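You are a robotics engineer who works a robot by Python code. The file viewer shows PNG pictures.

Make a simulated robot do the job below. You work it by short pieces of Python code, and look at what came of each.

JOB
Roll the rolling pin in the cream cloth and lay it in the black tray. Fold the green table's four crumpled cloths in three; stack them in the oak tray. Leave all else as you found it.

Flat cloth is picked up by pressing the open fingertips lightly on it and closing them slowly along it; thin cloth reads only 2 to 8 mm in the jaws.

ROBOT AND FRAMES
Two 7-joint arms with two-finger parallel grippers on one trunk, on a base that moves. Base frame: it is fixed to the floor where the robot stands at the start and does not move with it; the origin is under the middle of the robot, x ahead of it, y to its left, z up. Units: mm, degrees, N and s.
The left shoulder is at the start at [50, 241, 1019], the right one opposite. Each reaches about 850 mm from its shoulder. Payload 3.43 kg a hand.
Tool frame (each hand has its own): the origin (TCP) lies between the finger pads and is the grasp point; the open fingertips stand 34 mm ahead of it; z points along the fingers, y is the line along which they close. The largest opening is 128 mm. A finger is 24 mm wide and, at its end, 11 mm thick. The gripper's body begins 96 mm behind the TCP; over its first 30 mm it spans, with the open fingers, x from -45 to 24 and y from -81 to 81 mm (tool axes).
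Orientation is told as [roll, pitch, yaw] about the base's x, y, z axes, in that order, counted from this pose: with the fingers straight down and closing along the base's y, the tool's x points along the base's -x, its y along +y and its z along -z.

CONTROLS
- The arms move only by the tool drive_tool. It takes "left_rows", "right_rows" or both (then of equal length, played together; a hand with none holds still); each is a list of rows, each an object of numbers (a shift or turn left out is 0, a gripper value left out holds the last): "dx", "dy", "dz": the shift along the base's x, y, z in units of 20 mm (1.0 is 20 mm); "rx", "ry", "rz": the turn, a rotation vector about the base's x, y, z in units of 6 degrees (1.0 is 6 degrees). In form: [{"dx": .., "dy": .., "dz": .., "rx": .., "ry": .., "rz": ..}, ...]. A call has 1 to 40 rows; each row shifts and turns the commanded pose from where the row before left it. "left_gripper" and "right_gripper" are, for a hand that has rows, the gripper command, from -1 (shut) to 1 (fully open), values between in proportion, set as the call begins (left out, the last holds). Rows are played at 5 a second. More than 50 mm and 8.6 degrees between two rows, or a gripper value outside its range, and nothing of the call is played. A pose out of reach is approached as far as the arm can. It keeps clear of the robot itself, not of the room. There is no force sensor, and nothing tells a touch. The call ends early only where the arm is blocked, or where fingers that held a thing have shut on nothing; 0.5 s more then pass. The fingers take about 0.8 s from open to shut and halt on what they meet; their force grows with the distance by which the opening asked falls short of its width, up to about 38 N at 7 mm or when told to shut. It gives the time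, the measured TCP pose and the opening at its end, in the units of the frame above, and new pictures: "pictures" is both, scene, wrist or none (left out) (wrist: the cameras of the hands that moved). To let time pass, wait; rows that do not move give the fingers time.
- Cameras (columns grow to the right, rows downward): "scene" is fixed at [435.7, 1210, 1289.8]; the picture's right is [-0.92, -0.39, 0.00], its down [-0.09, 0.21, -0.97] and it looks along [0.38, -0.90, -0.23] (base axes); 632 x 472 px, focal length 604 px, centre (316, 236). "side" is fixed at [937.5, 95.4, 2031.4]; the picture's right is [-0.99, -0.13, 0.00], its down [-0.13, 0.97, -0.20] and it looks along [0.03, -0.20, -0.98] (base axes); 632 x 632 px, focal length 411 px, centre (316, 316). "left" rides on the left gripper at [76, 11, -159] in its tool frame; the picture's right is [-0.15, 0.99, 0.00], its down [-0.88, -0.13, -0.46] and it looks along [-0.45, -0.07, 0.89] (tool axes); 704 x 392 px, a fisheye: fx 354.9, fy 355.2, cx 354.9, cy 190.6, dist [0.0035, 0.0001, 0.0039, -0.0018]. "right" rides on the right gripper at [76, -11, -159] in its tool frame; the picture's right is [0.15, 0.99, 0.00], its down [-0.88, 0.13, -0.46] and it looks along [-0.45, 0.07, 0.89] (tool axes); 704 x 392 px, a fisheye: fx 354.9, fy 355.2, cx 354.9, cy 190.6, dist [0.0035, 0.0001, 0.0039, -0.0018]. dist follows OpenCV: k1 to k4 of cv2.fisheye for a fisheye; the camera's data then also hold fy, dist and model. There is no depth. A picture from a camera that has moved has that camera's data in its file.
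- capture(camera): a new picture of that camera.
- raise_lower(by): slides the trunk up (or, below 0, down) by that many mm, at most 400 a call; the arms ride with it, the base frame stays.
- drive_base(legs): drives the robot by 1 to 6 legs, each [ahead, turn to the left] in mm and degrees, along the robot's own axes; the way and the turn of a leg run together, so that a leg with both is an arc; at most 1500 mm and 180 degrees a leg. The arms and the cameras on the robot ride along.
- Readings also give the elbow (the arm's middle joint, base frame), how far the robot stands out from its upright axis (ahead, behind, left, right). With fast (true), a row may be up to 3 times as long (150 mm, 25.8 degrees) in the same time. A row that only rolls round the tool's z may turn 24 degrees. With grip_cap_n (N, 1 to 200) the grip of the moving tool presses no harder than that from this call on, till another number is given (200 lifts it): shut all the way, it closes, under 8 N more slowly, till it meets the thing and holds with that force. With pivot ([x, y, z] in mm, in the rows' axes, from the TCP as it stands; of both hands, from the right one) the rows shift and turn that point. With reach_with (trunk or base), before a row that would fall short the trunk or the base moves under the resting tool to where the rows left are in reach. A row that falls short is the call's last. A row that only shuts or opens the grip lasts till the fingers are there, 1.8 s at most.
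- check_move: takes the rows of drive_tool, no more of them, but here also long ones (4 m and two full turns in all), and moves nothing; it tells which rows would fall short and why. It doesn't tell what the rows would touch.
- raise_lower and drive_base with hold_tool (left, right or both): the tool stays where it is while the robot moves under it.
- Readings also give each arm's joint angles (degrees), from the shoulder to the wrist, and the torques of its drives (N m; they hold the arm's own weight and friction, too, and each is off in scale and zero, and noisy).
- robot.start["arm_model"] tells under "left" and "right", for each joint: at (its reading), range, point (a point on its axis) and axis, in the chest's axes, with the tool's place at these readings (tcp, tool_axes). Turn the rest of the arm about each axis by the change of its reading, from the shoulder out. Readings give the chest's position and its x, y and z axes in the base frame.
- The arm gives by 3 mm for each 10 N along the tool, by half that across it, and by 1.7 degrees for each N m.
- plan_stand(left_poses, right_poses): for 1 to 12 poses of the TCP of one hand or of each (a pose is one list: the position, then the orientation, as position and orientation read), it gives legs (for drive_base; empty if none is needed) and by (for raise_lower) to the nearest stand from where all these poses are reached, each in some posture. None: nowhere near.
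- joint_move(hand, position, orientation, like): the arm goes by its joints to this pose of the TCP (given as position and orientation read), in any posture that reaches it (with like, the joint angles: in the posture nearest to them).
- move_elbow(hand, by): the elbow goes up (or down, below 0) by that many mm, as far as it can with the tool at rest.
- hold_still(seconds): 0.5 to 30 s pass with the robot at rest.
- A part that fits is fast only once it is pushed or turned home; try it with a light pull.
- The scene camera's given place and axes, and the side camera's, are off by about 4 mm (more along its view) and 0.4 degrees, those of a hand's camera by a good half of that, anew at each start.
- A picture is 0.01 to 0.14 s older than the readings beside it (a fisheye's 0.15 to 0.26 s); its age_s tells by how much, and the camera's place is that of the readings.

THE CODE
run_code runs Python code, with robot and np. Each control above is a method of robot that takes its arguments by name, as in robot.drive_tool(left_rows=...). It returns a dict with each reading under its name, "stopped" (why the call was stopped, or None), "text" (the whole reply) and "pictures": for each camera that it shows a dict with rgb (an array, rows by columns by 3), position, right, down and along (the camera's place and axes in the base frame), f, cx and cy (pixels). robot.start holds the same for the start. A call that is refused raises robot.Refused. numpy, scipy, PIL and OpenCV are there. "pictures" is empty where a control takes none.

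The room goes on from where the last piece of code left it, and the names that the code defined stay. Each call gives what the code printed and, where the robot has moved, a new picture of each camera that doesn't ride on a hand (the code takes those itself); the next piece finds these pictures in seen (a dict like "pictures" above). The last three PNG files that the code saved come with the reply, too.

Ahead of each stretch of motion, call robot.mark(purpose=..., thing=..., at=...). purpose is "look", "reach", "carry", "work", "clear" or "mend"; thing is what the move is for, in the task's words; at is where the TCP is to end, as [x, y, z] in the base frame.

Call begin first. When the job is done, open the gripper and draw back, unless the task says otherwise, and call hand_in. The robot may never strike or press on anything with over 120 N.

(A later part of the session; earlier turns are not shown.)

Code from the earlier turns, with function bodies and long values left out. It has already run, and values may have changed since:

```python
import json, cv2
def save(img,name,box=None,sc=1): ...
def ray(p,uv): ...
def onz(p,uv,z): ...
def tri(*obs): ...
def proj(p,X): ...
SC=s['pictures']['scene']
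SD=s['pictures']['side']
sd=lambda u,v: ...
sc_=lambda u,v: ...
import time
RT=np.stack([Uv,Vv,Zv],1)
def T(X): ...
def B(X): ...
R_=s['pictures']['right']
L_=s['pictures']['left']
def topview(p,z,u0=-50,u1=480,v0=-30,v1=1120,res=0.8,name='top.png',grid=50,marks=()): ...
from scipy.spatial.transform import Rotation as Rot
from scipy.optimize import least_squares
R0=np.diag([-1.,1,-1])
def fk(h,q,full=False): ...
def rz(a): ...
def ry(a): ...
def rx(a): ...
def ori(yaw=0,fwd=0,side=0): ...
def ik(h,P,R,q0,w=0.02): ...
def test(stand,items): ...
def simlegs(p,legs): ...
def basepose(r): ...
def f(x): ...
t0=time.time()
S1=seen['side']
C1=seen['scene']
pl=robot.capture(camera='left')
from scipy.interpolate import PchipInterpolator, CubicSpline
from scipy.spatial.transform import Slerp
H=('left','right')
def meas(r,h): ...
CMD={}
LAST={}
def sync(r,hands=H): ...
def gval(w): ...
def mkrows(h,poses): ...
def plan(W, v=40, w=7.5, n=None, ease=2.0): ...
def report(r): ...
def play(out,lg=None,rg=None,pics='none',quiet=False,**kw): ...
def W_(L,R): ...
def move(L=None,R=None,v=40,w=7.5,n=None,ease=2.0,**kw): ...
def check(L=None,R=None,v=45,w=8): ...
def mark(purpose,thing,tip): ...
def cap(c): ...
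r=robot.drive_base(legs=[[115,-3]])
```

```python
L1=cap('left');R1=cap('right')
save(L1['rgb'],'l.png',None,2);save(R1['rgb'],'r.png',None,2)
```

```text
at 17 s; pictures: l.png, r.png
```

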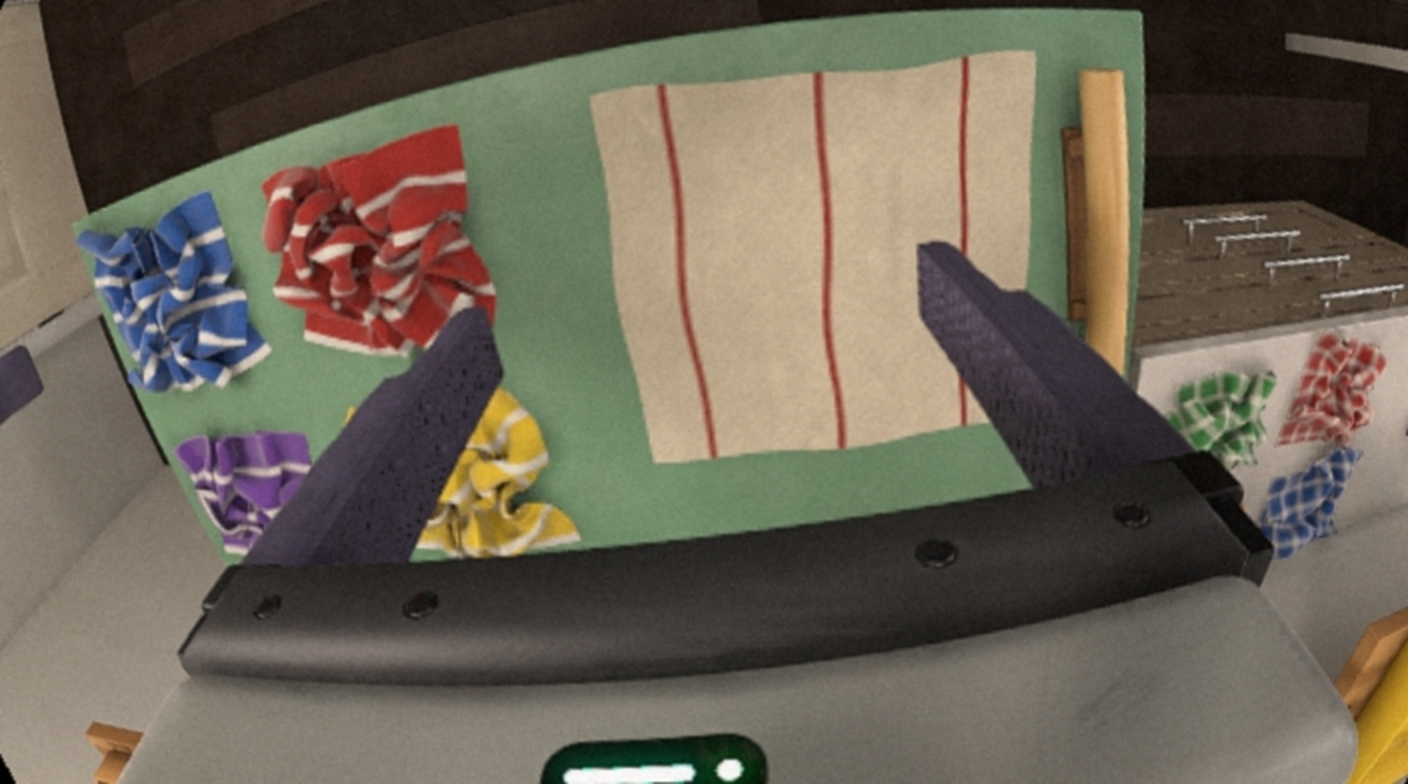

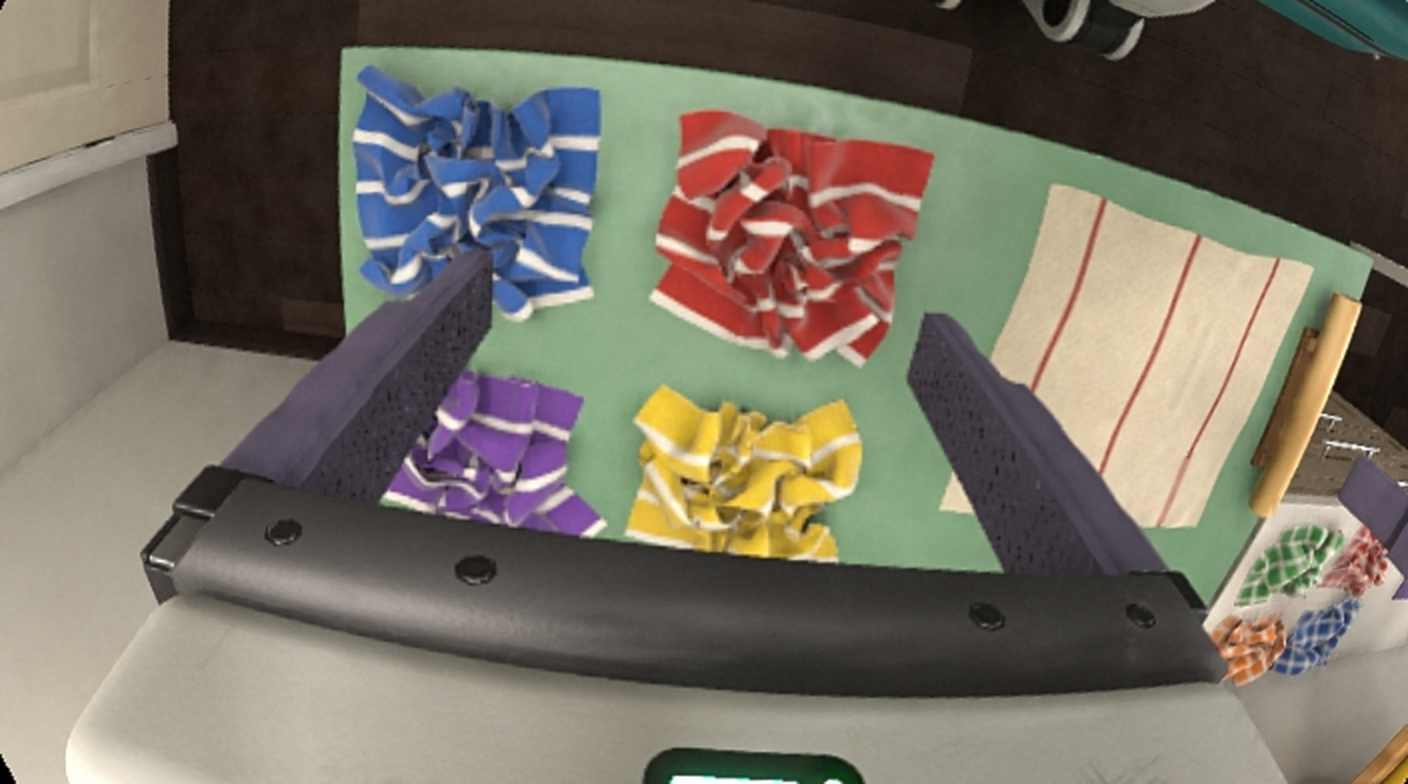

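```python
def tp(x,y): return proj(SD,B([480-0.8*y,1120-0.8*x,791]))[0]
h2=lambda u,v:(u/2-0.5,v/2-0.5)
h15=lambda u,v:(u/1.5-0.5,v/1.5-0.5)
OB=[]
def add(cam,pic,conv,d):
    for k,uv in d.items(): OB.append((cam,pic,k,np.array(conv(*uv))))
add('left',L1,h2,dict(tFR=(75,222),tFL=(1141,12),cFR=(591,96),cFL=(1035,52),cBR=(654,463),f3=(661,86),f2=(818,73),f1=(965,58),b3=(715,457),b2=(842,448),b1=(964,425),rFL=(457,126),bFL=(208,193),yBL=(580,540),bBL=(270,350),pFL=(306,433),pFR=(175,442)))
add('right',R1,h2,dict(tFR=(342,48),tFL=(1374,259),cFR=(1052,185),cFL=(1312,267),cBR=(941,510),cBL=(1197,526),f3=(1104,200),f2=(1199,236),f1=(1278,259),rFL=(934,154),bFL=(599,89),bBL=(593,297),pFL=(583,396),pBL=(605,526),yBR=(626,534),rBR=(651,298)))
add('side',SD,tp,dict(cFL=(178,559),cFR=(638,560),cBR=(648,129),cBL=(190,128),f1=(259,553),f2=(413,549),f3=(566,557),b1=(269,124),b2=(422,117),b3=(576,127),tFL=(42,602),tFR=(1403,604),rFL=(779,559),bFL=(1119,570),yBL=(763,29),bBL=(1105,356),pFL=(1108,231),pFR=(1379,231),pBL=(1068,52),rBR=(1044,361),yBR=(1045,38)))
add('side',SD,sd,dict(tBL=(133,340),Xs1=(175,431),Xs2=(1265,453),Xb1=(1305,55),Xb2=(152,35)))
add('scene',SC,sc_,dict(tFL=(68,573),tFR=(1291,714),tBL=(417,407),tBR=(1279,469),cFL=(194,569),cFR=(552,610),cBR=(692,500),cBL=(389,472),f1=(256,574),f2=(374,586),f3=(494,604),b1=(438,477),b2=(539,485),b3=(642,495),rFL=(675,625),bFL=(993,665),Xs1=(473,187),Xs2=(1294,210),Xb1=(1287,65),Xb2=(571,62)))
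add('left',L_,h15,dict(tFR=(636,269),tBR=(102,393)))
add('right',R_,h15,dict(tFR=(908,358)))
CAMS=['side','scene','left','right'];CAL={c:np.zeros(6) for c in CAMS}
def fix(p,c,cal=None):
    x=(CAL[c] if cal is None else cal);M=np.stack([p['right'],p['down'],p['along']],1)
    M2=M@Rot.from_rotvec(x[3:],degrees=True).as_matrix();q=dict(p)
    q.update(position=np.array(p['position'])+M@x[:3],right=M2[:,0],down=M2[:,1],along=M2[:,2]);return q
names=sorted({o[2] for o in OB});X0=[]
for n in names: X0.append(tri(*[(o[1],o[3]) for o in OB if o[2]==n])[0])
X0=np.array(X0)
def res(x):
    cal={c:x[6*i:6*i+6] for i,c in enumerate(CAMS)};zt=x[24];X=x[25:].reshape(-1,3);e=[]
    for c,p,n,uv in OB: e+=list((proj(fix(p,c,cal[c]),X[names.index(n)])[0]-uv)/0.5)
    for c in CAMS:
        k=1 if c in('side','scene') else 0.55
        e+=list(cal[c][:3]/(np.array([2.5,2.5,4])*k))+list(cal[c][3:]/(0.3*k))
    for n,P in zip(names,X):
        if n[0]=='t': e.append((P[2]-zt)/0.3)
        elif n[0]=='c' or n[1] in '123' : e.append((P[2]-zt-1.5)/0.7)
        elif n[0]!='X': e.append((P[2]-zt-2)/3)
    return np.array(e)
sol=least_squares(res,np.r_[np.zeros(24),790,X0.ravel()],loss='soft_l1')
x=sol.x
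for i,c in enumerate(CAMS): CAL[c]=x[6*i:6*i+6];print(c,np.round(CAL[c],2).tolist())
print('zt',x[24],np.sqrt(np.linalg.inv(sol.jac.T@sol.jac)[24,24]),'rms',np.sqrt(np.mean(res(x)[:2*len(OB)]**2))*0.5)
for n,P in zip(names,x[25:].reshape(-1,3)): print(n,T(P))
```

```text
side [0.44, 1.67, 4.56, -0.05, -0.13, -0.19]
scene [0.43, -0.63, -2.8, 0.24, -0.24, 0.02]
left [2.73, 0.57, 1.44, -0.19, 0.11, -0.11]
right [0.16, 0.1, -1.04, 0.09, 0.16, 0.26]
zt 797.552022973328 1.9375188885140184 rms 0.44857811244438783
Xb1 [ 680.6   29.1 1246.7]
Xb2 [ 676.3  865.1 1245.8]
Xs1 [ 426.1  875.1 1116.8]
Xs2 [ 429.5   17.5 1118.7]
b1 [372.8 903.3 798.9]
b2 [379.2 781.8 798.9]
b3 [371.4 660.4 799. ]
bBL [192.2 240.5 802.9]
bFL [ 22.1 228.  799.8]
cBL [369.9 966.2 799.2]
cBR [370.1 603.2 799.2]
cFL [ 30.1 972.  799.1]
cFR [ 30.6 610.6 799.1]
f1 [ 34.2 909.  799.3]
f2 [ 37.9 788.  799.2]
f3 [ 31.8 666.4 799. ]
pBL [433.3 269.  800.9]
pFL [291.2 238.1 797.4]
pFR [287.6  22.1 791.6]
rBR [188.2 288.8 799.8]
rFL [ 30.3 497.7 799.2]
tBL [ 668.  1087.2  797.5]
tBR [667.4   9.8 797.6]
tFL [  -6.  1081.6  797.6]
tFR [ -1.3   5.  797.4]
yBL [448.4 510.1 806.4]
yBR [443.1 289.7 798.8]
at 17 s; pictures: none, as the robot has not moved
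```

```python
ZT=797.
def cap(c): return fix(robot.capture(camera=c)['pictures'][c],c)
SDc=fix(SD,'side');SCc=fix(SC,'scene');L1c=fix(L1,'left');R1c=fix(R1,'right')
for a,b,c in [((109,923),(155,533),(1102,71)),((124,645),(309,452),None)]:
    o=[(SDc,sd(*a)),(SCc,sc_(*b))]+([(L1c,h2(*c))] if c else [])
    X,e=tri(*o);print(T(X),e)
mark('reach','rolling pin',(186,1028,815))
r=move(L=[((150,930,1000),(2,0,0)),((186,1028,900),(3,0,0))],lg=80,v=45)
L2=cap('left');save(L2['rgb'],'l.png',None,2)
```

```text
[  45.8 1021.8  825. ] 1.709901991944501
[ 321.4 1036.   830.6] 0.9708860545531883
left tip [ 186.7 1028.4  899.7] err [ 0.7  0.4 -0.3] aerr 0.1 w 79.8 q [ 110.   57. -119.   96.  -80.   77. -142.]
right tip [  55.8  317.5 1163. ] err [ 0.7  0.1 -0.2] aerr 0.0 w 128.1 q [  -5.  123.   31.  103.  -52.  103. -152.]
{'time': 20.2, "left joints allow a turn about the tool's z of": [30.0, -320.0]} chest z 1179.6
at 20 s; pictures: scene, side, l.png
```

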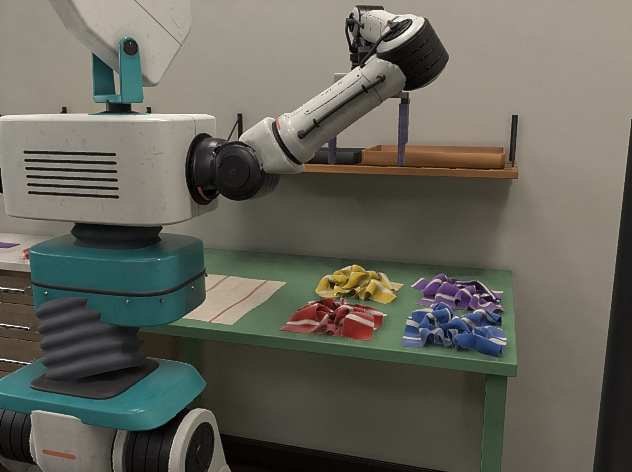

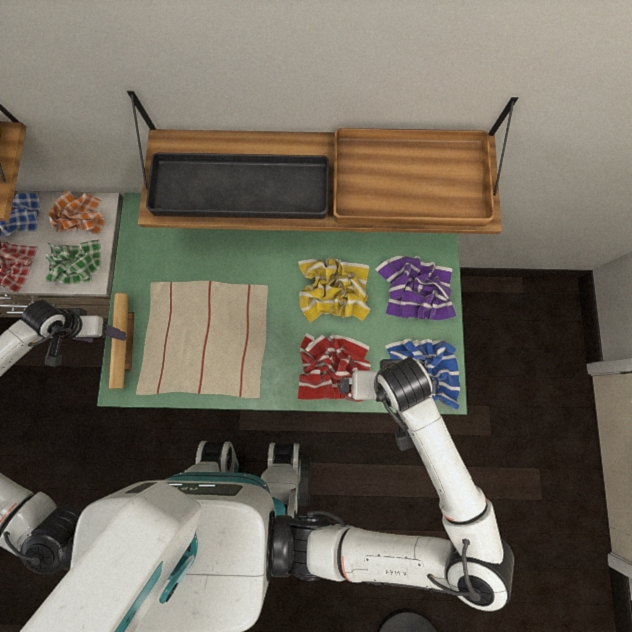

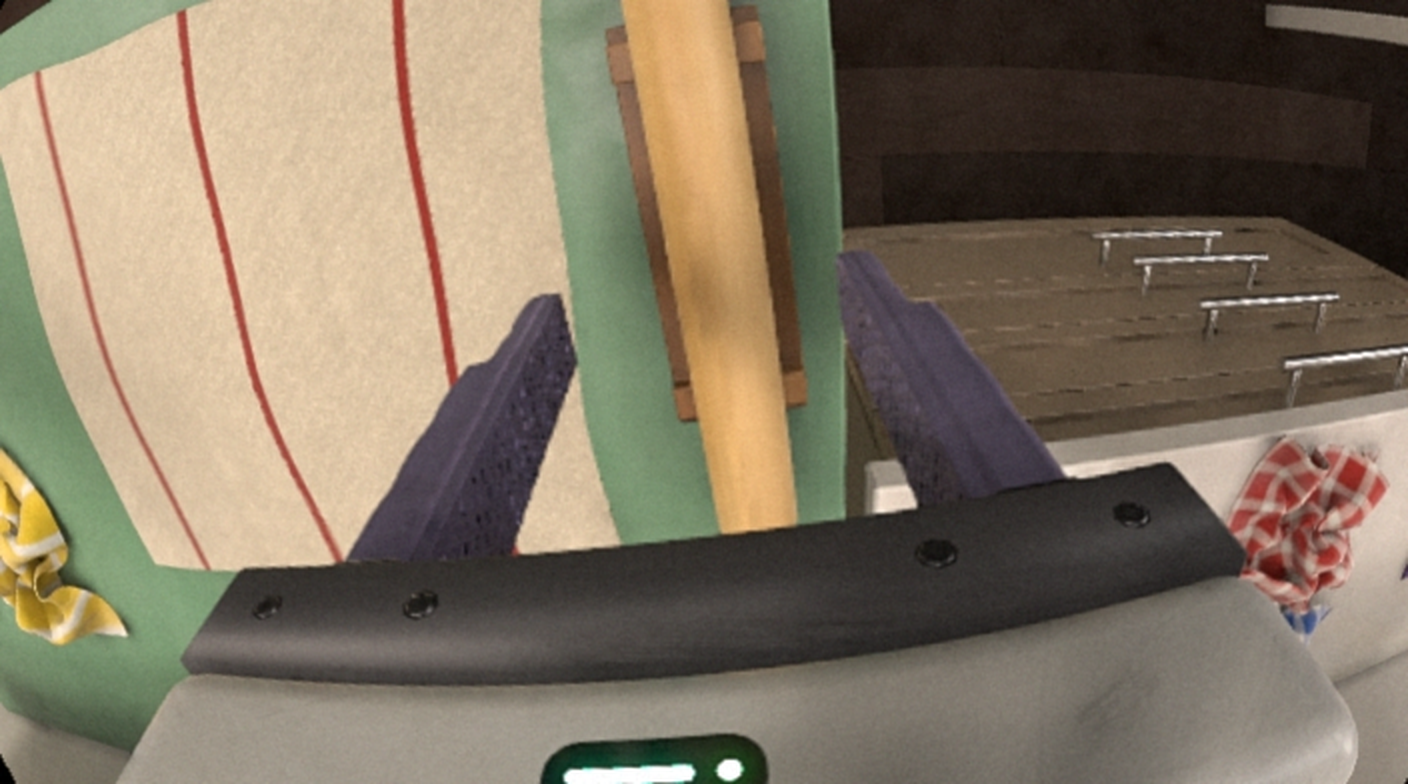

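```python
for z in (827,):
    for uv in [(622,5),(729,5),(665,230),(762,230),(721,528),(796,520)]: print(uv,T(onz(L2,h2(*uv),z)))
for a,b in [((183,12),(818,73)),((38,72),(661,86)),((156,563),(654,463)),((129,636),(580,540))]:
    X,e=tri((L2,h2(*a)),(L1c,h2(*b)));print(T(X),e)
# fit cylinder to silhouette rays
sil=[(L2,h2(*u)) for u in [(622,5),(729,5),(665,230),(762,230),(721,528),(796,520)]]+[(L1c,h2(*u)) for u in [(1082,75),(1123,75),(1087,200),(1129,200),(1087,330),(1127,330)]]+[(R1c,h2(*u)) for u in [(1335,296),(1360,304),(1252,506),(1276,512)]]
def fc(x):
    P=B([186,x[0],x[1]]);a=RT@np.array([1,x[2],0]);a/=np.linalg.norm(a);e=[]
    for p,uv in sil:
        o,d=ray(p,uv);n=np.cross(d,a);n/=np.linalg.norm(n);e.append(abs(n@(o-P))-x[3])
    return e
so=least_squares(fc,[1028,827,0.05,18]);print(so.x,np.degrees(so.x[2]),so.fun)
# fingertip check
for sg in(-1,1):
    p,R=meas(LAST['r'],'left');print((proj(L2,B(p+R@np.array([12,sg*39.9,0])))[0]+0.5)*2)
```

```text
(622, 5) [  91.8 1008.   827. ]
(729, 5) [  96.  1046.1  827. ]
(665, 230) [ 178.9 1014.3  827. ]
(762, 230) [ 182.2 1051.5  827. ]
(721, 528) [ 324.5 1023.6  827. ]
(796, 520) [ 323.2 1059.6  827. ]
[ 39.  788.7 792.8] 1.1747660399759077
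[ 32.7 665.8 794.4] 0.7332408231286043
[374.2 601.  794.8] 1.2069209389329087
[454.7 507.9 802.1] 1.6355660834228491
[1032.2  824.5    0.1   17.9] 3.989859784136031 [-0.1  2.3 -0.4  1.7  0.5 -0.1 -0.3 -0.7  2.5 -0.8  3.4 -0.7 -1.7 -2.3 -4.3  1. ]
[559.9 297.4]
[832.6 259.7]
at 20 s; pictures: none, as the robot has not moved
```

```python
mark('reach','rolling pin',(185,1032,813))
r=move(L=[((185,1032,860),(3.4,0,0)),((185,1032,813),None)],lg=66,v=30)
L3=cap('left');save(L3['rgb'],'l.png',None,2)
def hold(hands,n=1): return {h:[CMD[h]]*n for h in hands}
r=play(hold(['left']),lg=0,grip_cap_n=30);print(r['left_joint torques'])
L4=cap('left');save(L4['rgb'],'l2.png',None,2)
```

```text
left tip [ 185.4 1031.6  812.9] err [ 0.4 -0.4 -0.1] aerr 0.1 w 65.7 q [ 101.   55. -123.   93.  -85.   66. -141.]
right tip [  55.7  317.3 1163. ] err [ 0.7 -0.1 -0.2] aerr 0.0 w 128.1 q [  -5.  123.   31.  103.  -52.  103. -152.]
{'time': 21.6, "left joints allow a turn about the tool's z of": [30.0, -310.0]} chest z 1179.0
left tip [ 185.3 1031.6  813.3] err [ 0.3 -0.4  0.3] aerr 0.1 w 37.2 q [ 101.   55. -123.   93.  -85.   66. -141.]
right tip [  55.7  317.4 1163. ] err [ 0.6  0.  -0.2] aerr 0.0 w 128.1 q [  -5.  123.   31.  103.  -52.  103. -152.]
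{'time': 23.2, "left joints allow a turn about the tool's z of": [30.0, -310.0]} chest z 1179.0
[12.7, -1.92, 4.8, -0.45, 0.02, 0.27, 0.1]
at 23 s; pictures: scene, side, l.png, l2.png
```

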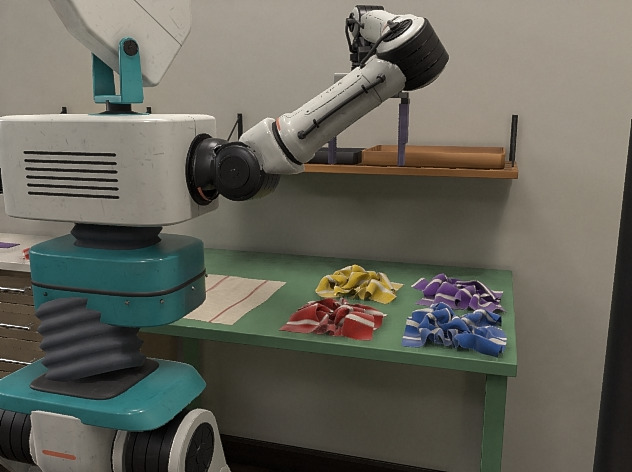

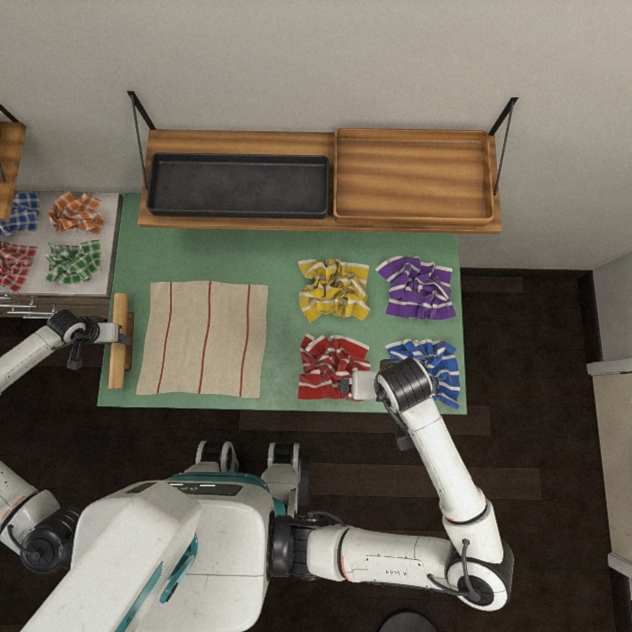

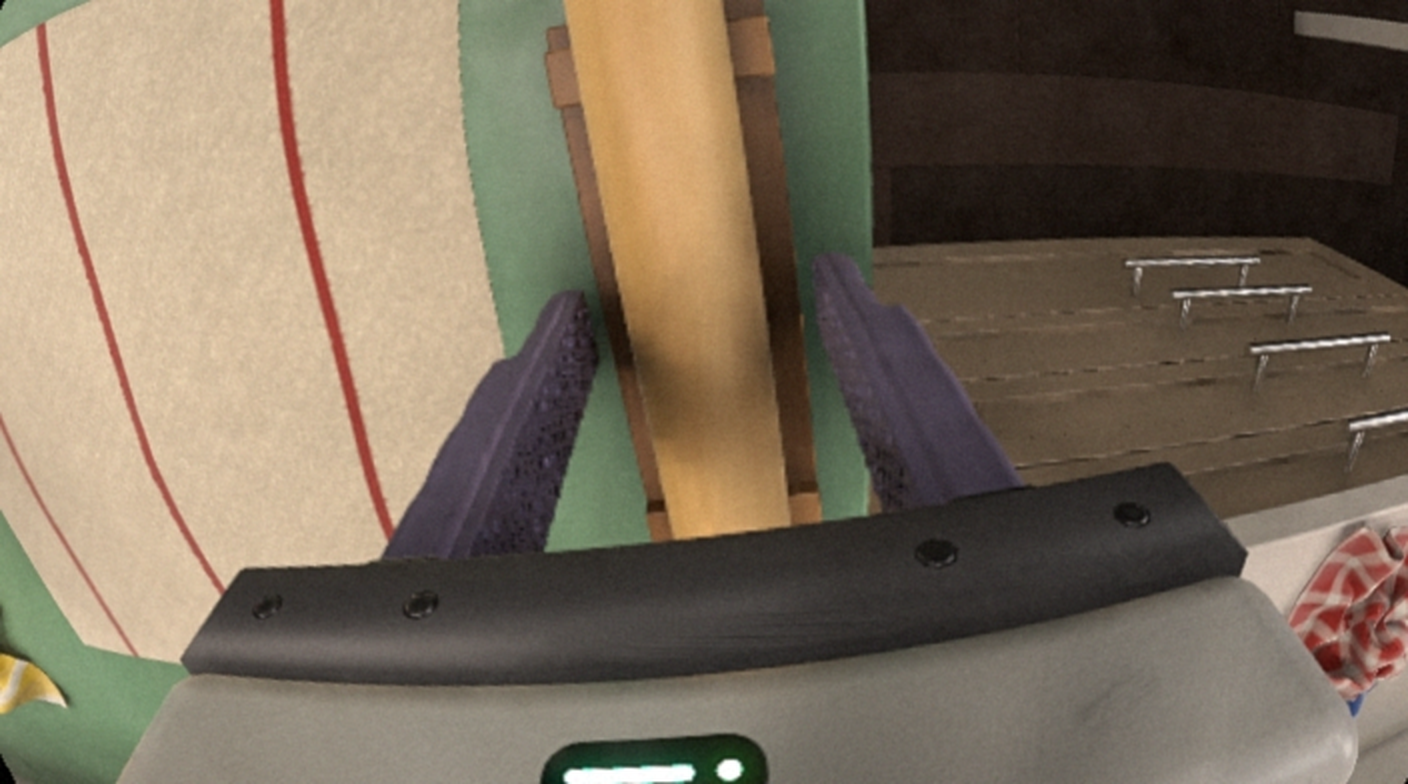

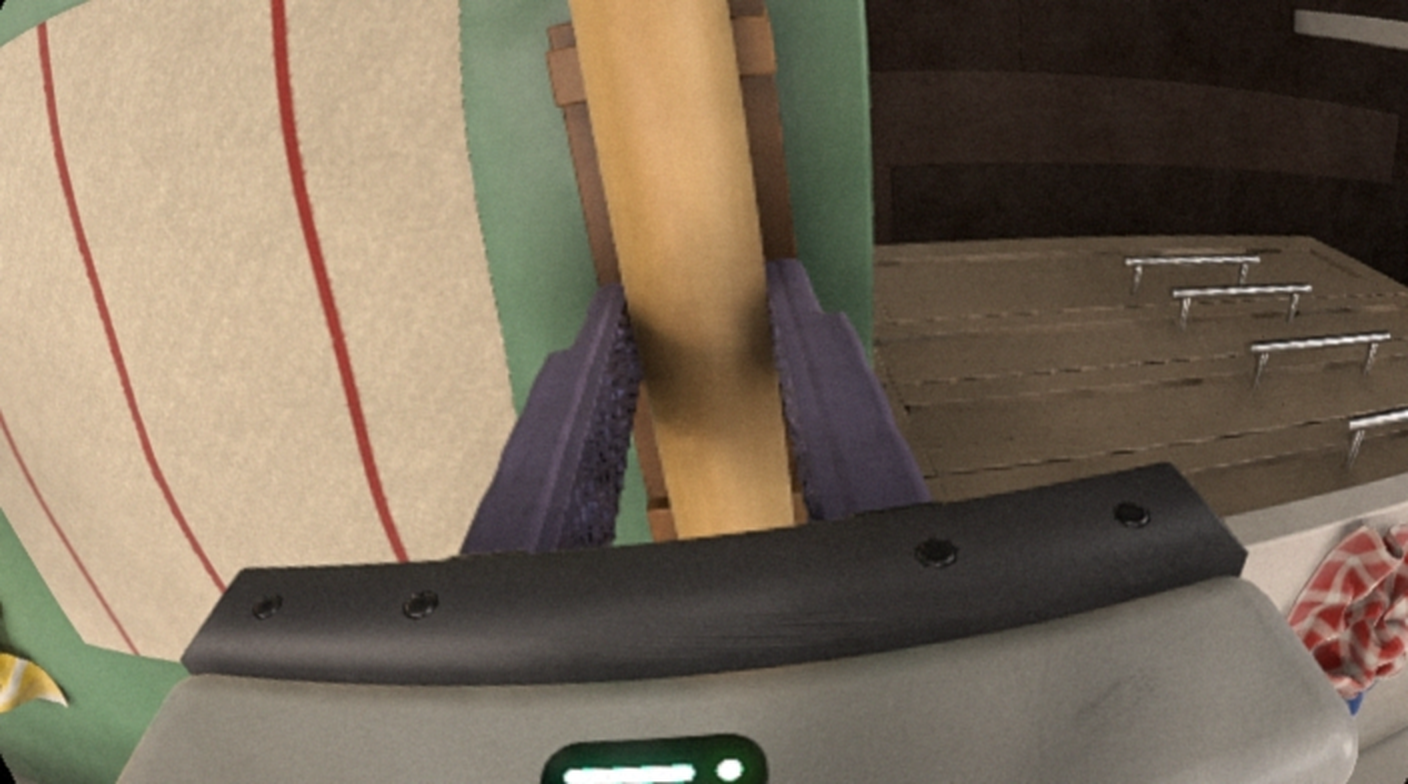

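```python
def planez(pa,pb,box,zs,res=0.7):
    out=[]
    for z in zs:
        a=topview(pa,z,*box,res=res,name=None,grid=0).astype(np.float32).mean(2);b=topview(pb,z,*box,res=res,name=None,grid=0).astype(np.float32).mean(2)
        a-=cv2.GaussianBlur(a,(0,0),6);b-=cv2.GaussianBlur(b,(0,0),6);a=cv2.GaussianBlur(a,(0,0),1);b=cv2.GaussianBlur(b,(0,0),1)
        out.append((a*b).sum()/np.sqrt((a*a).sum()*(b*b).sum()))
    i=int(np.argmax(out));return zs[i],round(float(out[i]),2)
zs=np.arange(780,810,0.5)
print(planez(L2,L3,(100,200,760,930),zs),planez(L2,L3,(100,200,860,975),zs),planez(L1c,L3,(100,200,760,930),zs),planez(L1c,L2,(20,200,640,930),zs),planez(L1c,R1c,(20,200,640,930),zs))
sil=[(L2,h2(*u)) for u in [(622,5),(729,5),(665,230),(762,230),(721,528),(796,520)]]+[(L3,h2(*u)) for u in [(564,5),(723,5),(611,230),(753,230),(673,535),(790,522)]]
so=least_squares(fc,[1028,827,0.05,18]);print(so.x,np.degrees(so.x[2]),so.fun)
```

```text
(np.float64(807.5), 0.97) (np.float64(809.5), 0.95) (np.float64(797.5), 0.83) (np.float64(794.5), 0.63) (np.float64(799.5), 0.93)
[1033.8  852.3    0.1   16.3] 3.652572969639114 [ 0.5  0.9 -0.1  0.8 -0.1  0.   0.2 -0.4 -0.7 -0.9  0.2 -0.5]
at 23 s; pictures: none, as the robot has not moved
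```

```python
c_=robot.capture(camera='left');print(c_['text'],c_['taken'])
L5=fix(c_['pictures']['left'],'left')
for p in (L1c,L2,L3,L4,L5): print(p['age_s'],T(p['position']))
print(planez(L2,L5,(100,200,760,930),zs),planez(L1c,L5,(100,200,760,930),zs),planez(R1c,L5,(60,250,760,930),zs),planez(SDc,L5,(60,250,760,930),zs))
def shift(pa,pb,box,z):
    a=topview(pa,z,*box,res=0.5,name=None,grid=0).astype(np.float32).mean(2);b=topview(pb,z,*box,res=0.5,name=None,grid=0).astype(np.float32).mean(2)
    a=cv2.GaussianBlur(a,(0,0),1.5);b=cv2.GaussianBlur(b,(0,0),1.5)
    Wm=np.eye(2,3,dtype=np.float32);cc,Wm=cv2.findTransformECC(a,b,Wm,cv2.MOTION_AFFINE);return np.round(Wm,4).tolist(),round(cc,3)
print(shift(L3,L5,(100,220,760,990),795));print(shift(L4,L5,(100,220,760,990),795));print(shift(L2,L5,(100,220,760,990),795))
a=topview(L2,795,20,400,600,1100,res=0.7,name='a.png');a=topview(L5,795,20,400,600,1100,res=0.7,name='b.png');a=topview(L1c,795,20,400,600,1100,res=0.7,name='c.png')
```

```text
taken 
0.215 [   4.6  708.7 1362.2]
0.202 [ 109.7 1038.8 1092.3]
0.2 [ 108.5 1041.  1005.5]
0.198 [ 108.4 1041.1 1005.9]
0.198 [ 108.4 1041.1 1005.9]
(np.float64(807.0), 0.97) (np.float64(797.5), 0.82) (np.float64(798.0), 0.78) (np.float64(797.5), 0.77)
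([[1.0018999576568604, 0.004699999932199717, -1.6973999738693237], [0.008799999952316284, 1.0130000114440918, -3.6393001079559326]], 0.951)
([[1.0, -0.00019999999494757503, 0.02969999983906746], [-0.00019999999494757503, 0.9993000030517578, 0.12729999423027039]], 0.999)
([[1.0125000476837158, 0.002400000113993883, 3.1912999153137207], [-0.011099999770522118, 0.9912999868392944, 5.198400020599365]], 0.935)
at 23 s; pictures: a.png, b.png, c.png
```

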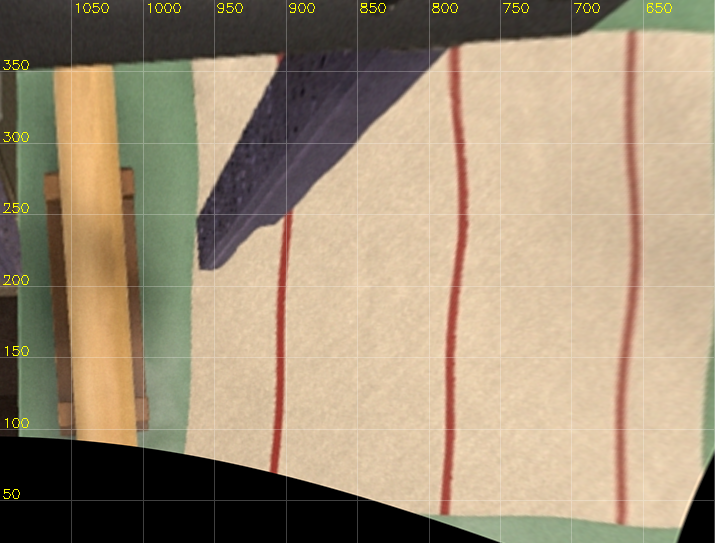

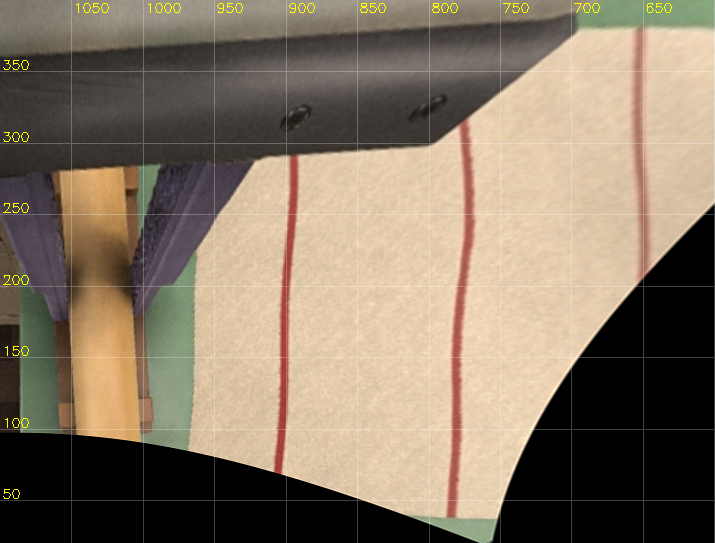

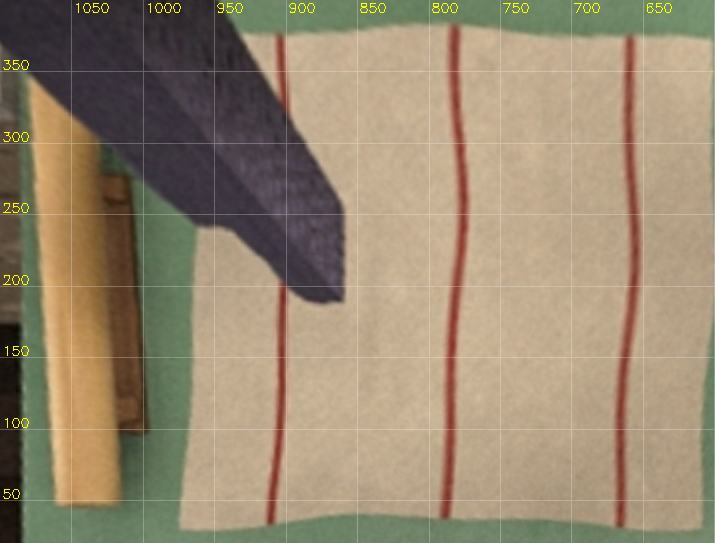

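```python
ZT=796.5
sil=[(L1c,h2(*u)) for u in [(1082,75),(1123,75),(1087,200),(1129,200),(1087,330),(1127,330)]]+[(R1c,h2(*u)) for u in [(1335,296),(1360,304),(1252,506),(1276,512)]]
so=least_squares(lambda x:fc([1031.2,x[0],0.06,18.8]),[825]);print('pin z',so.x,so.fun)
def move(L=None,R=None,v=40,w=7.5,n=None,ease=2.0,still=1,**kw):
    out=plan(W_(L,R),v,w,n,ease)
    for h in out: out[h]=out[h]+[out[h][-1]]*still
    return play(out,**kw)
mark('carry','rolling pin',(143,788,804))
r=move(L=[((185,1030,850),(3.4,0,0)),((175,960,875),(28,0,0)),((146,810,850),(86,0,0)),((143,788,809),(90,0,0))],v=[25,40,40,20])
print(r['left_joint torques'])
L6=cap('left');save(L6['rgb'],'l.png',None,2)
```

```text
pin z [825.3] [-0.5 -2.3  1.4 -1.5  1.2 -0.4 -1.7 -4.2 -6.   0.7]
left tip [143.6 788.  809.1] err [ 0.6 -0.   0.1] aerr 0.3 w 37.2 q [  99.   24. -120.  100.  -85.   62.  -17.]
right tip [  55.9  317.4 1163. ] err [ 0.8  0.  -0.2] aerr 0.0 w 128.1 q [  -5.  123.   31.  103.  -52.  103. -152.]
{'time': 27.0, "left joints allow a turn about the tool's z of": [150.0, -200.0]} chest z 1179.1
[15.06, 0.56, 5.16, 0.17, -0.19, -0.04, 0.06]
at 27 s; pictures: scene, side, l.png
```

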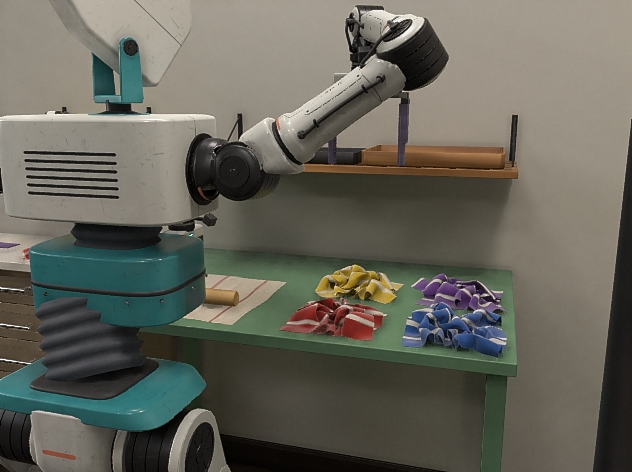

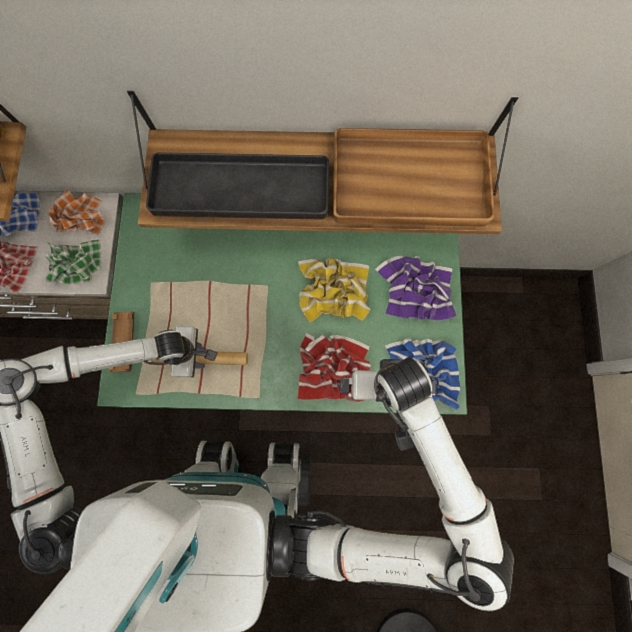

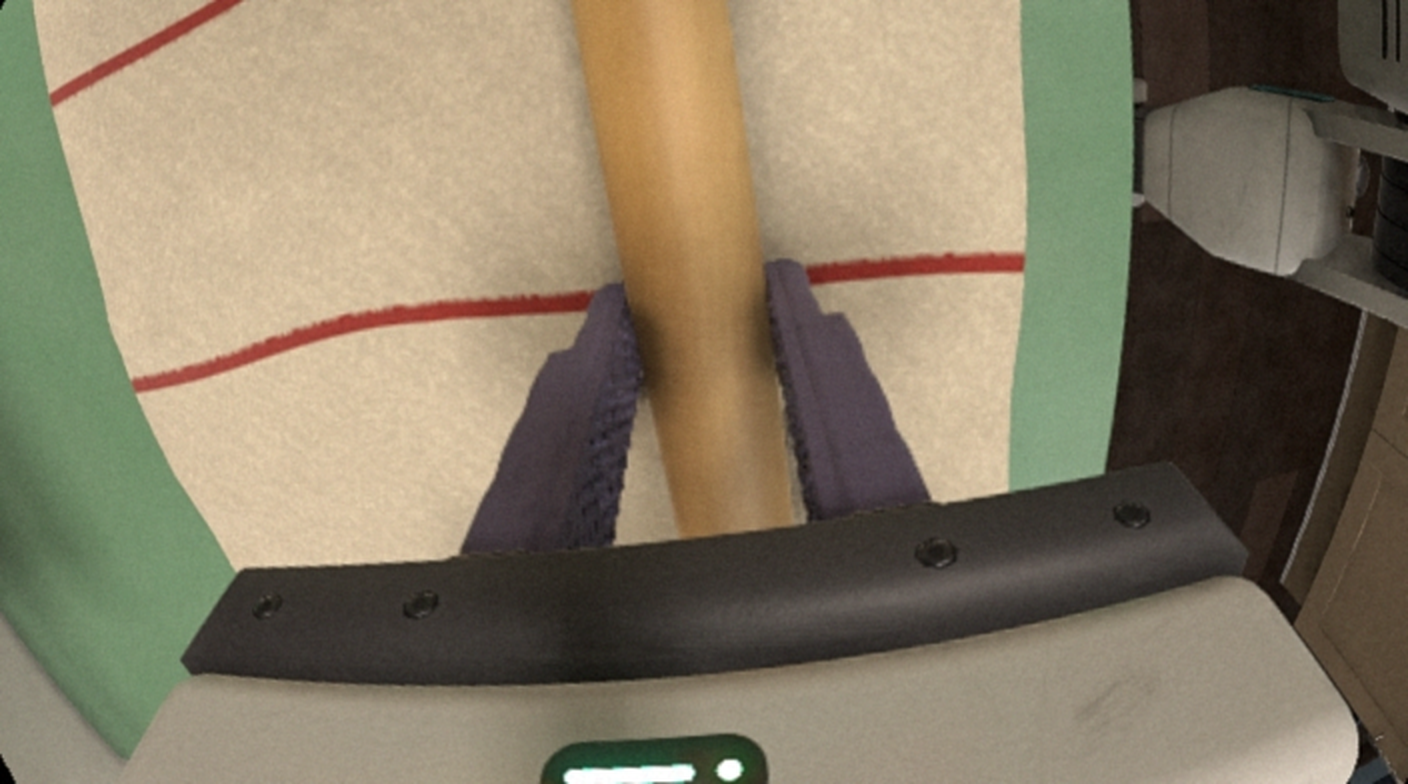

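```python
def jac(h,q):
    J=np.zeros((3,7));p,R=fk(h,q);p=p+34*R[:,2]
    for i in range(7):
        q2=np.array(q,float);q2[i]+=0.05;p2,R2=fk(h,q2);J[:,i]=(p2+34*R2[:,2]-p)/np.radians(0.05)/1000
    return J
def dforce(r0,r1,h):
    J=jac(h,r1[h+'_joint angles']);dt=np.array(r1[h+'_joint torques'])-np.array(r0[h+'_joint torques'])
    wt=np.array([1,1,1.5,1.5,3,3,3]);return -np.linalg.lstsq((J*wt).T,dt*wt,rcond=None)[0]
r0=r
r=move(L=[((143,788,804),None)],v=4,ease=0);print(dforce(r0,r,'left'),r['left_joint torques'])
L6b=cap('left');print(shift(L6,L6b,(50,115,690,830),798))
```

```text
left tip [143.9 787.9 806.3] err [ 0.9 -0.1  2.3] aerr 0.2 w 37.2 q [ 100.   23. -122.  100.  -85.   61.  -17.]
right tip [  55.4  317.3 1163. ] err [ 0.4 -0.  -0.2] aerr 0.0 w 128.1 q [  -5.  123.   31.  103.  -52.  103. -152.]
{'time': 27.8, "left joints allow a turn about the tool's z of": [150.0, -200.0]} chest z 1180.0
[-0.4  0.4  4.7] [13.65, 0.05, 3.92, -0.06, -0.15, -0.2, 0.09]
([[0.9976000189781189, -0.0010000000474974513, 0.49079999327659607], [0.0035000001080334187, 1.0023000240325928, -0.8004999756813049]], 0.999)
at 28 s; pictures: scene, side
```

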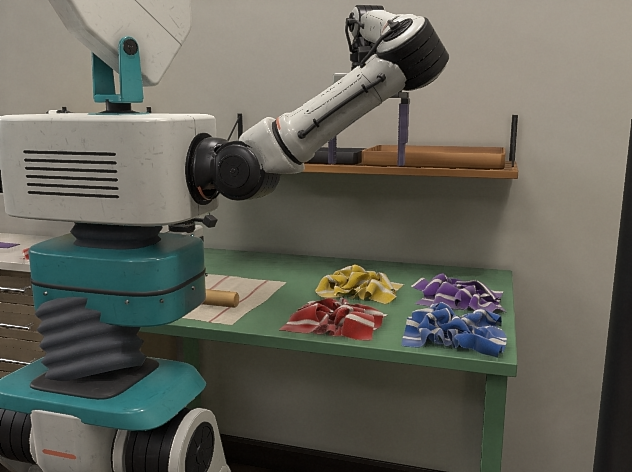

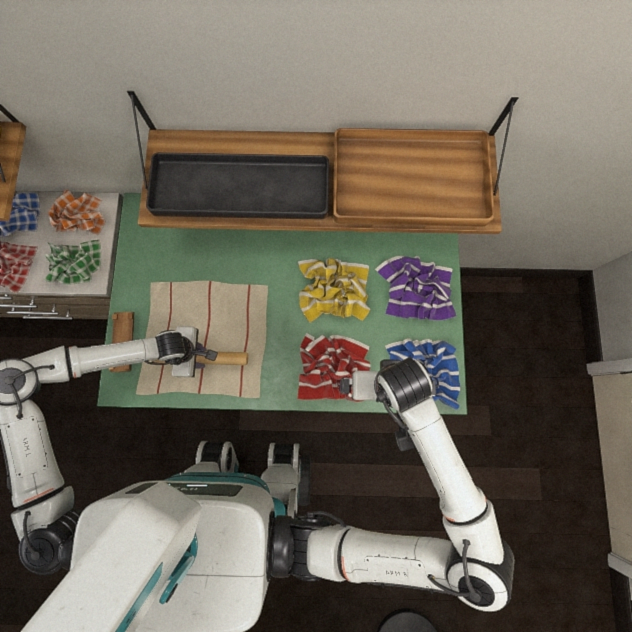

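```python
mark('clear','rolling pin',(143,788,806))
r=move(L=[((143.5,788,806),None)],n=2,lg=52,still=1)
L7=cap('left');save(L7['rgb'],'l.png',None,2)
check(L=[((143,790,855),None),((100,860,865),None),((62,910,830),None),((62,910,800),None),((80,910,800),None),((100,910,860),None),((170,910,860),None)],
      R=[((56,400,1080),(-15,0,0)),((58,590,920),(-70,0,0)),((60,668,830),(-90,0,0)),((60,668,800),None),((78,668,800),None),((100,668,860),None),((170,668,860),None)])
```

```text
left tip [144.  787.7 805.2] err [ 0.5 -0.3 -0.8] aerr 0.2 w 52.2 q [ 100.   23. -122.  100.  -85.   61.  -17.]
right tip [  55.6  317.3 1163. ] err [ 0.6 -0.1 -0.2] aerr 0.0 w 128.1 q [  -5.  123.   31.  103.  -52.  103. -152.]
{'time': 28.5, "left joints allow a turn about the tool's z of": [150.0, -200.0]} chest z 1179.8
19 rows: right hand would fall short: row 11, 12, 13, 14, 15, 18, 19 (row 11: joint 1, 2 at its end (1 is at the shoulder); short by 9.0 mm and 2.0 degrees; the last pose is in reach with the trunk moved by -50.0 mm; with reach_with the robot looks for a place from which the rows are in reach)
at 29 s; pictures: scene, side, l.png
```

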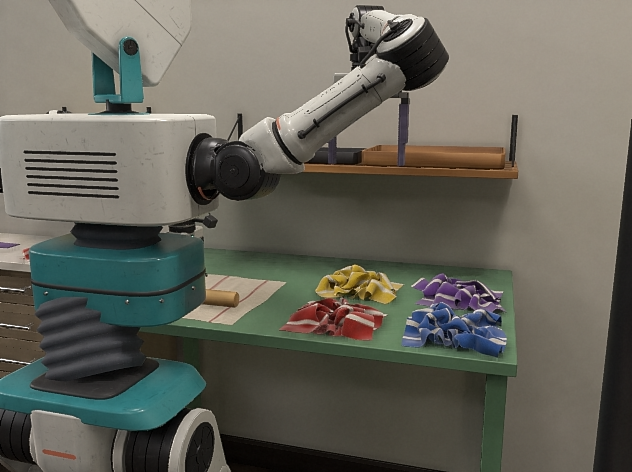

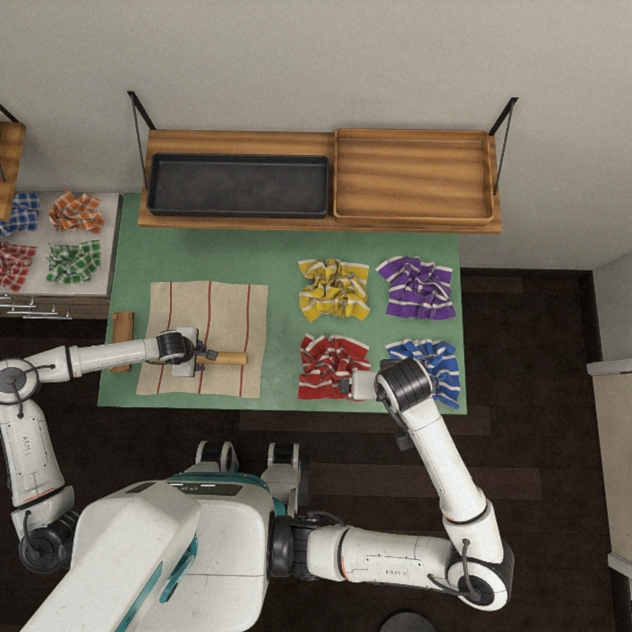

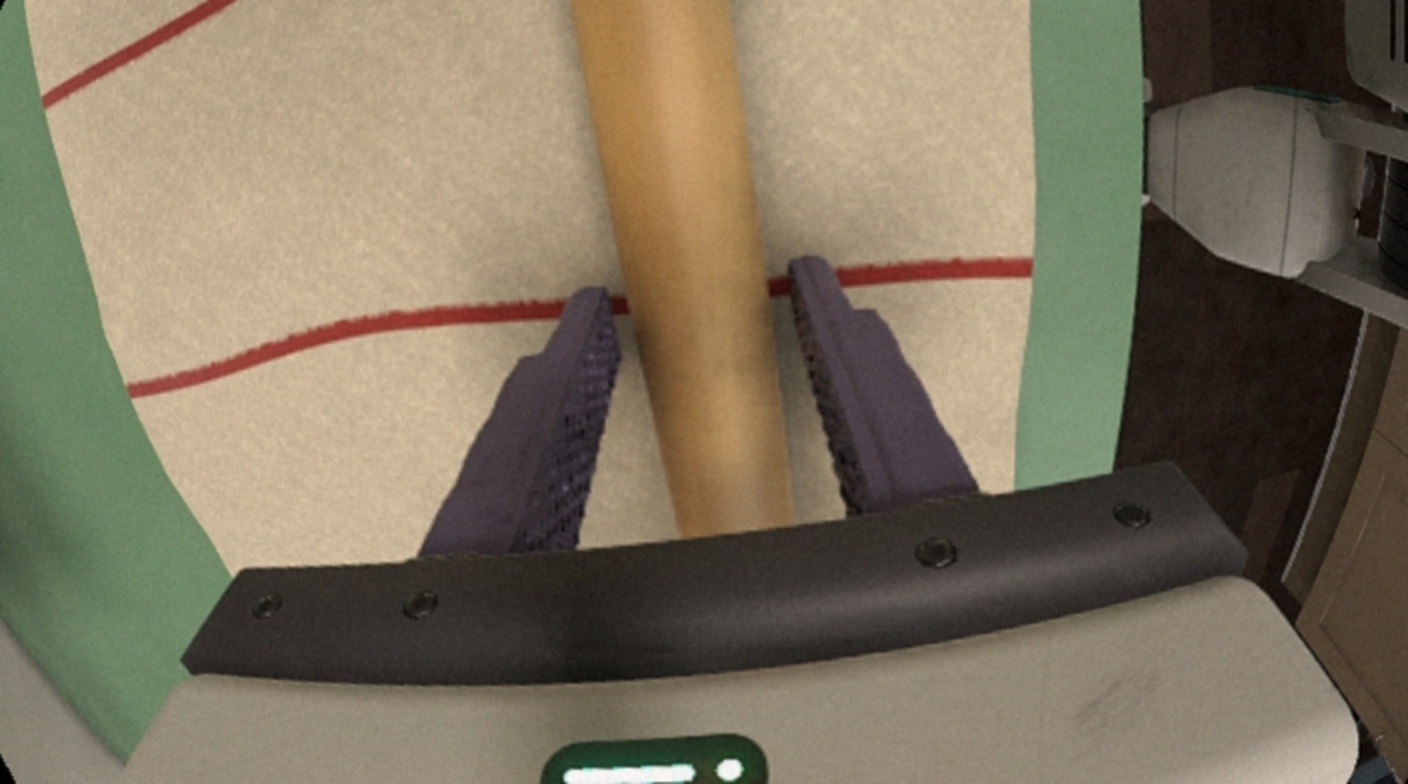

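```python
def chest(r):
    return np.array(r['chest position']),np.array(r['chest axes']).T
def ikT(h,tip,o,q0,r=None):
    r=r or LAST['r'];c,A=chest(r);R=ori(*o) if np.ndim(o)==1 else o
    return ik(h,A.T@(B(np.array(tip,float)-34*R[:,2])-c),A.T@RT@R,np.array(q0,float))
mark('reach','cream cloth',(62,910,799))
r=move(L=[((143,790,852),None),((105,850,868),None),((62,910,830),None)],lg=52,v=[25,35,35])
for q0 in ([100,35,-115,100,-80,65,-17],[100,35,115,100,-80,65,-17],[100,35,115,100,80,65,-17],[100,35,-115,100,80,65,-17]):
    q,e=ikT('right',(60,660,900),(-90,0,0),q0);print(q.round(),round(e,2),fk('right',q,True)[2][3].round())
```

```text
left tip [ 61.8 909.4 829.6] err [-0.2 -0.6 -0.4] aerr 0.2 w 52.2 q [ 106.   52. -126.  126.  -95.   66.  -18.]
right tip [  55.7  317.3 1163. ] err [ 0.7 -0.1 -0.2] aerr 0.0 w 128.1 q [  -5.  123.   31.  103.  -52.  103. -152.]
{'time': 30.6, "left joints allow a turn about the tool's z of": [150.0, -190.0]} chest z 1179.7
[ 108.   17. -110.  114.  -79.   70.    2.] 0.01 [ 339. -314.   87.]
[ 121.  -21.  145.  109.   76.   84. -158.] 206.23 [ 309. -141.  138.]
[126. -21. 145. 133.  91.  80. 170.] 210.04 [ 297. -141.  160.]
[ 144.  -11. -145.  114.  -23.   32.  -36.] 0.02 [ 241. -168.  234.]
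at 31 s; pictures: scene, side
```

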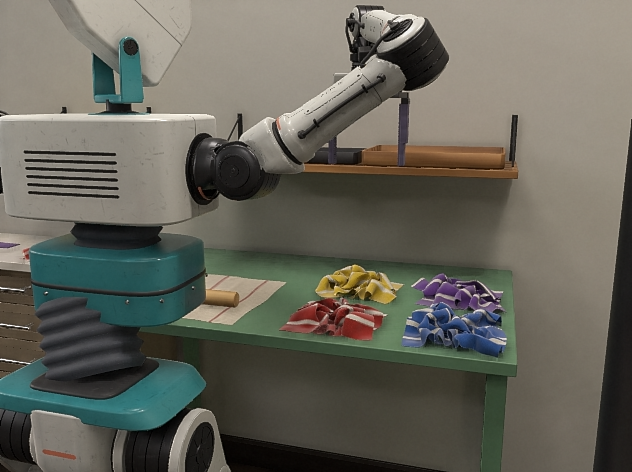

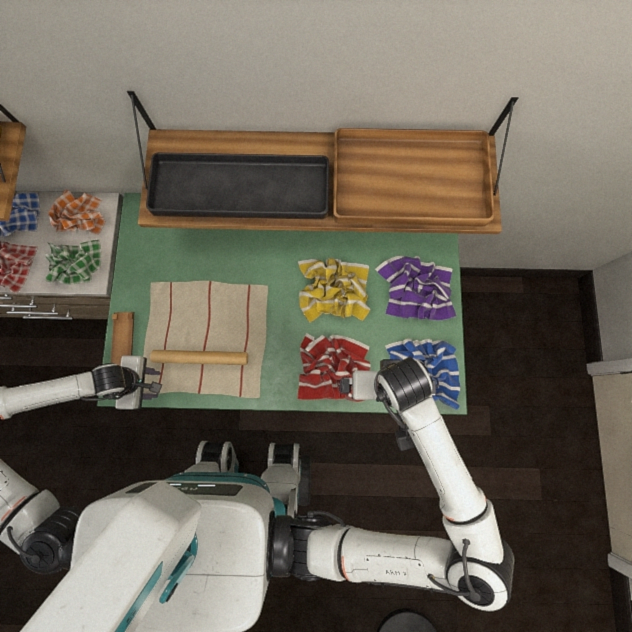

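```python
qg,e=ikT('right',(60,650,900),(-90,0,0),[105,25,-112,114,-80,70,0]);q0=np.array(r['right_joint angles']);c,A=chest(r)
print(qg)
for a in np.linspace(0,1,11):
    p,R,pts=fk('right',q0+(qg-q0)*a,True);print(round(a,1),'tip',T(c+A@(p+34*R[:,2])),'wrist',T(c+A@pts[5]),'elbow',T(c+A@pts[3]))
```

```text
[ 107.4   19.1 -109.3  114.9  -80.1   71.3    1.3]
0.0 tip [  55.6  317.4 1163.2] wrist [  55.6  317.1 1433.2] elbow [-206.9  193.4 1354.4]
0.1 tip [  53.8  287.6 1127.1] wrist [  40.8  247.4 1393.7] elbow [-234.2  163.9 1305.2]
0.2 tip [  60.4  288.4 1081.8] wrist [  39.4  207.5 1338.5] elbow [-240.8  145.2 1248.9]
0.3 tip [  75.9  320.4 1038.4] wrist [  54.9  202.8 1280.6] elbow [-225.8  138.1 1194.2]
0.4 tip [  94.4  378.6 1005.8] wrist [  83.1  233.  1232.9] elbow [-191.3  142.8 1149.3]
0.5 tip [107.1 453.4 986.4] wrist [ 113.5  292.8 1203.4] elbow [-142.9  159.  1121. ]
0.6 tip [106.8 532.1 976.3] wrist [ 134.1  372.6 1192.4] elbow [ -87.8  185.8 1113.3]
0.7 tip [ 92.7 601.1 966.9] wrist [ 136.4  460.  1192.9] elbow [ -34.5  221.5 1127.2]
0.8 tip [ 71.6 648.4 950.6] wrist [ 119.4  542.3 1194.2] elbow [   9.3  264.5 1160.4]
0.9 tip [ 56.4 665.7 925.8] wrist [  89.9  608.2 1187.5] elbow [  37.7  312.8 1207.8]
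1.0 tip [ 60. 650. 900.] wrist [  59.9  650.  1170. ] elbow [  46.8  364.3 1262.9]
at 31 s; pictures: none, as the robot has not moved
```

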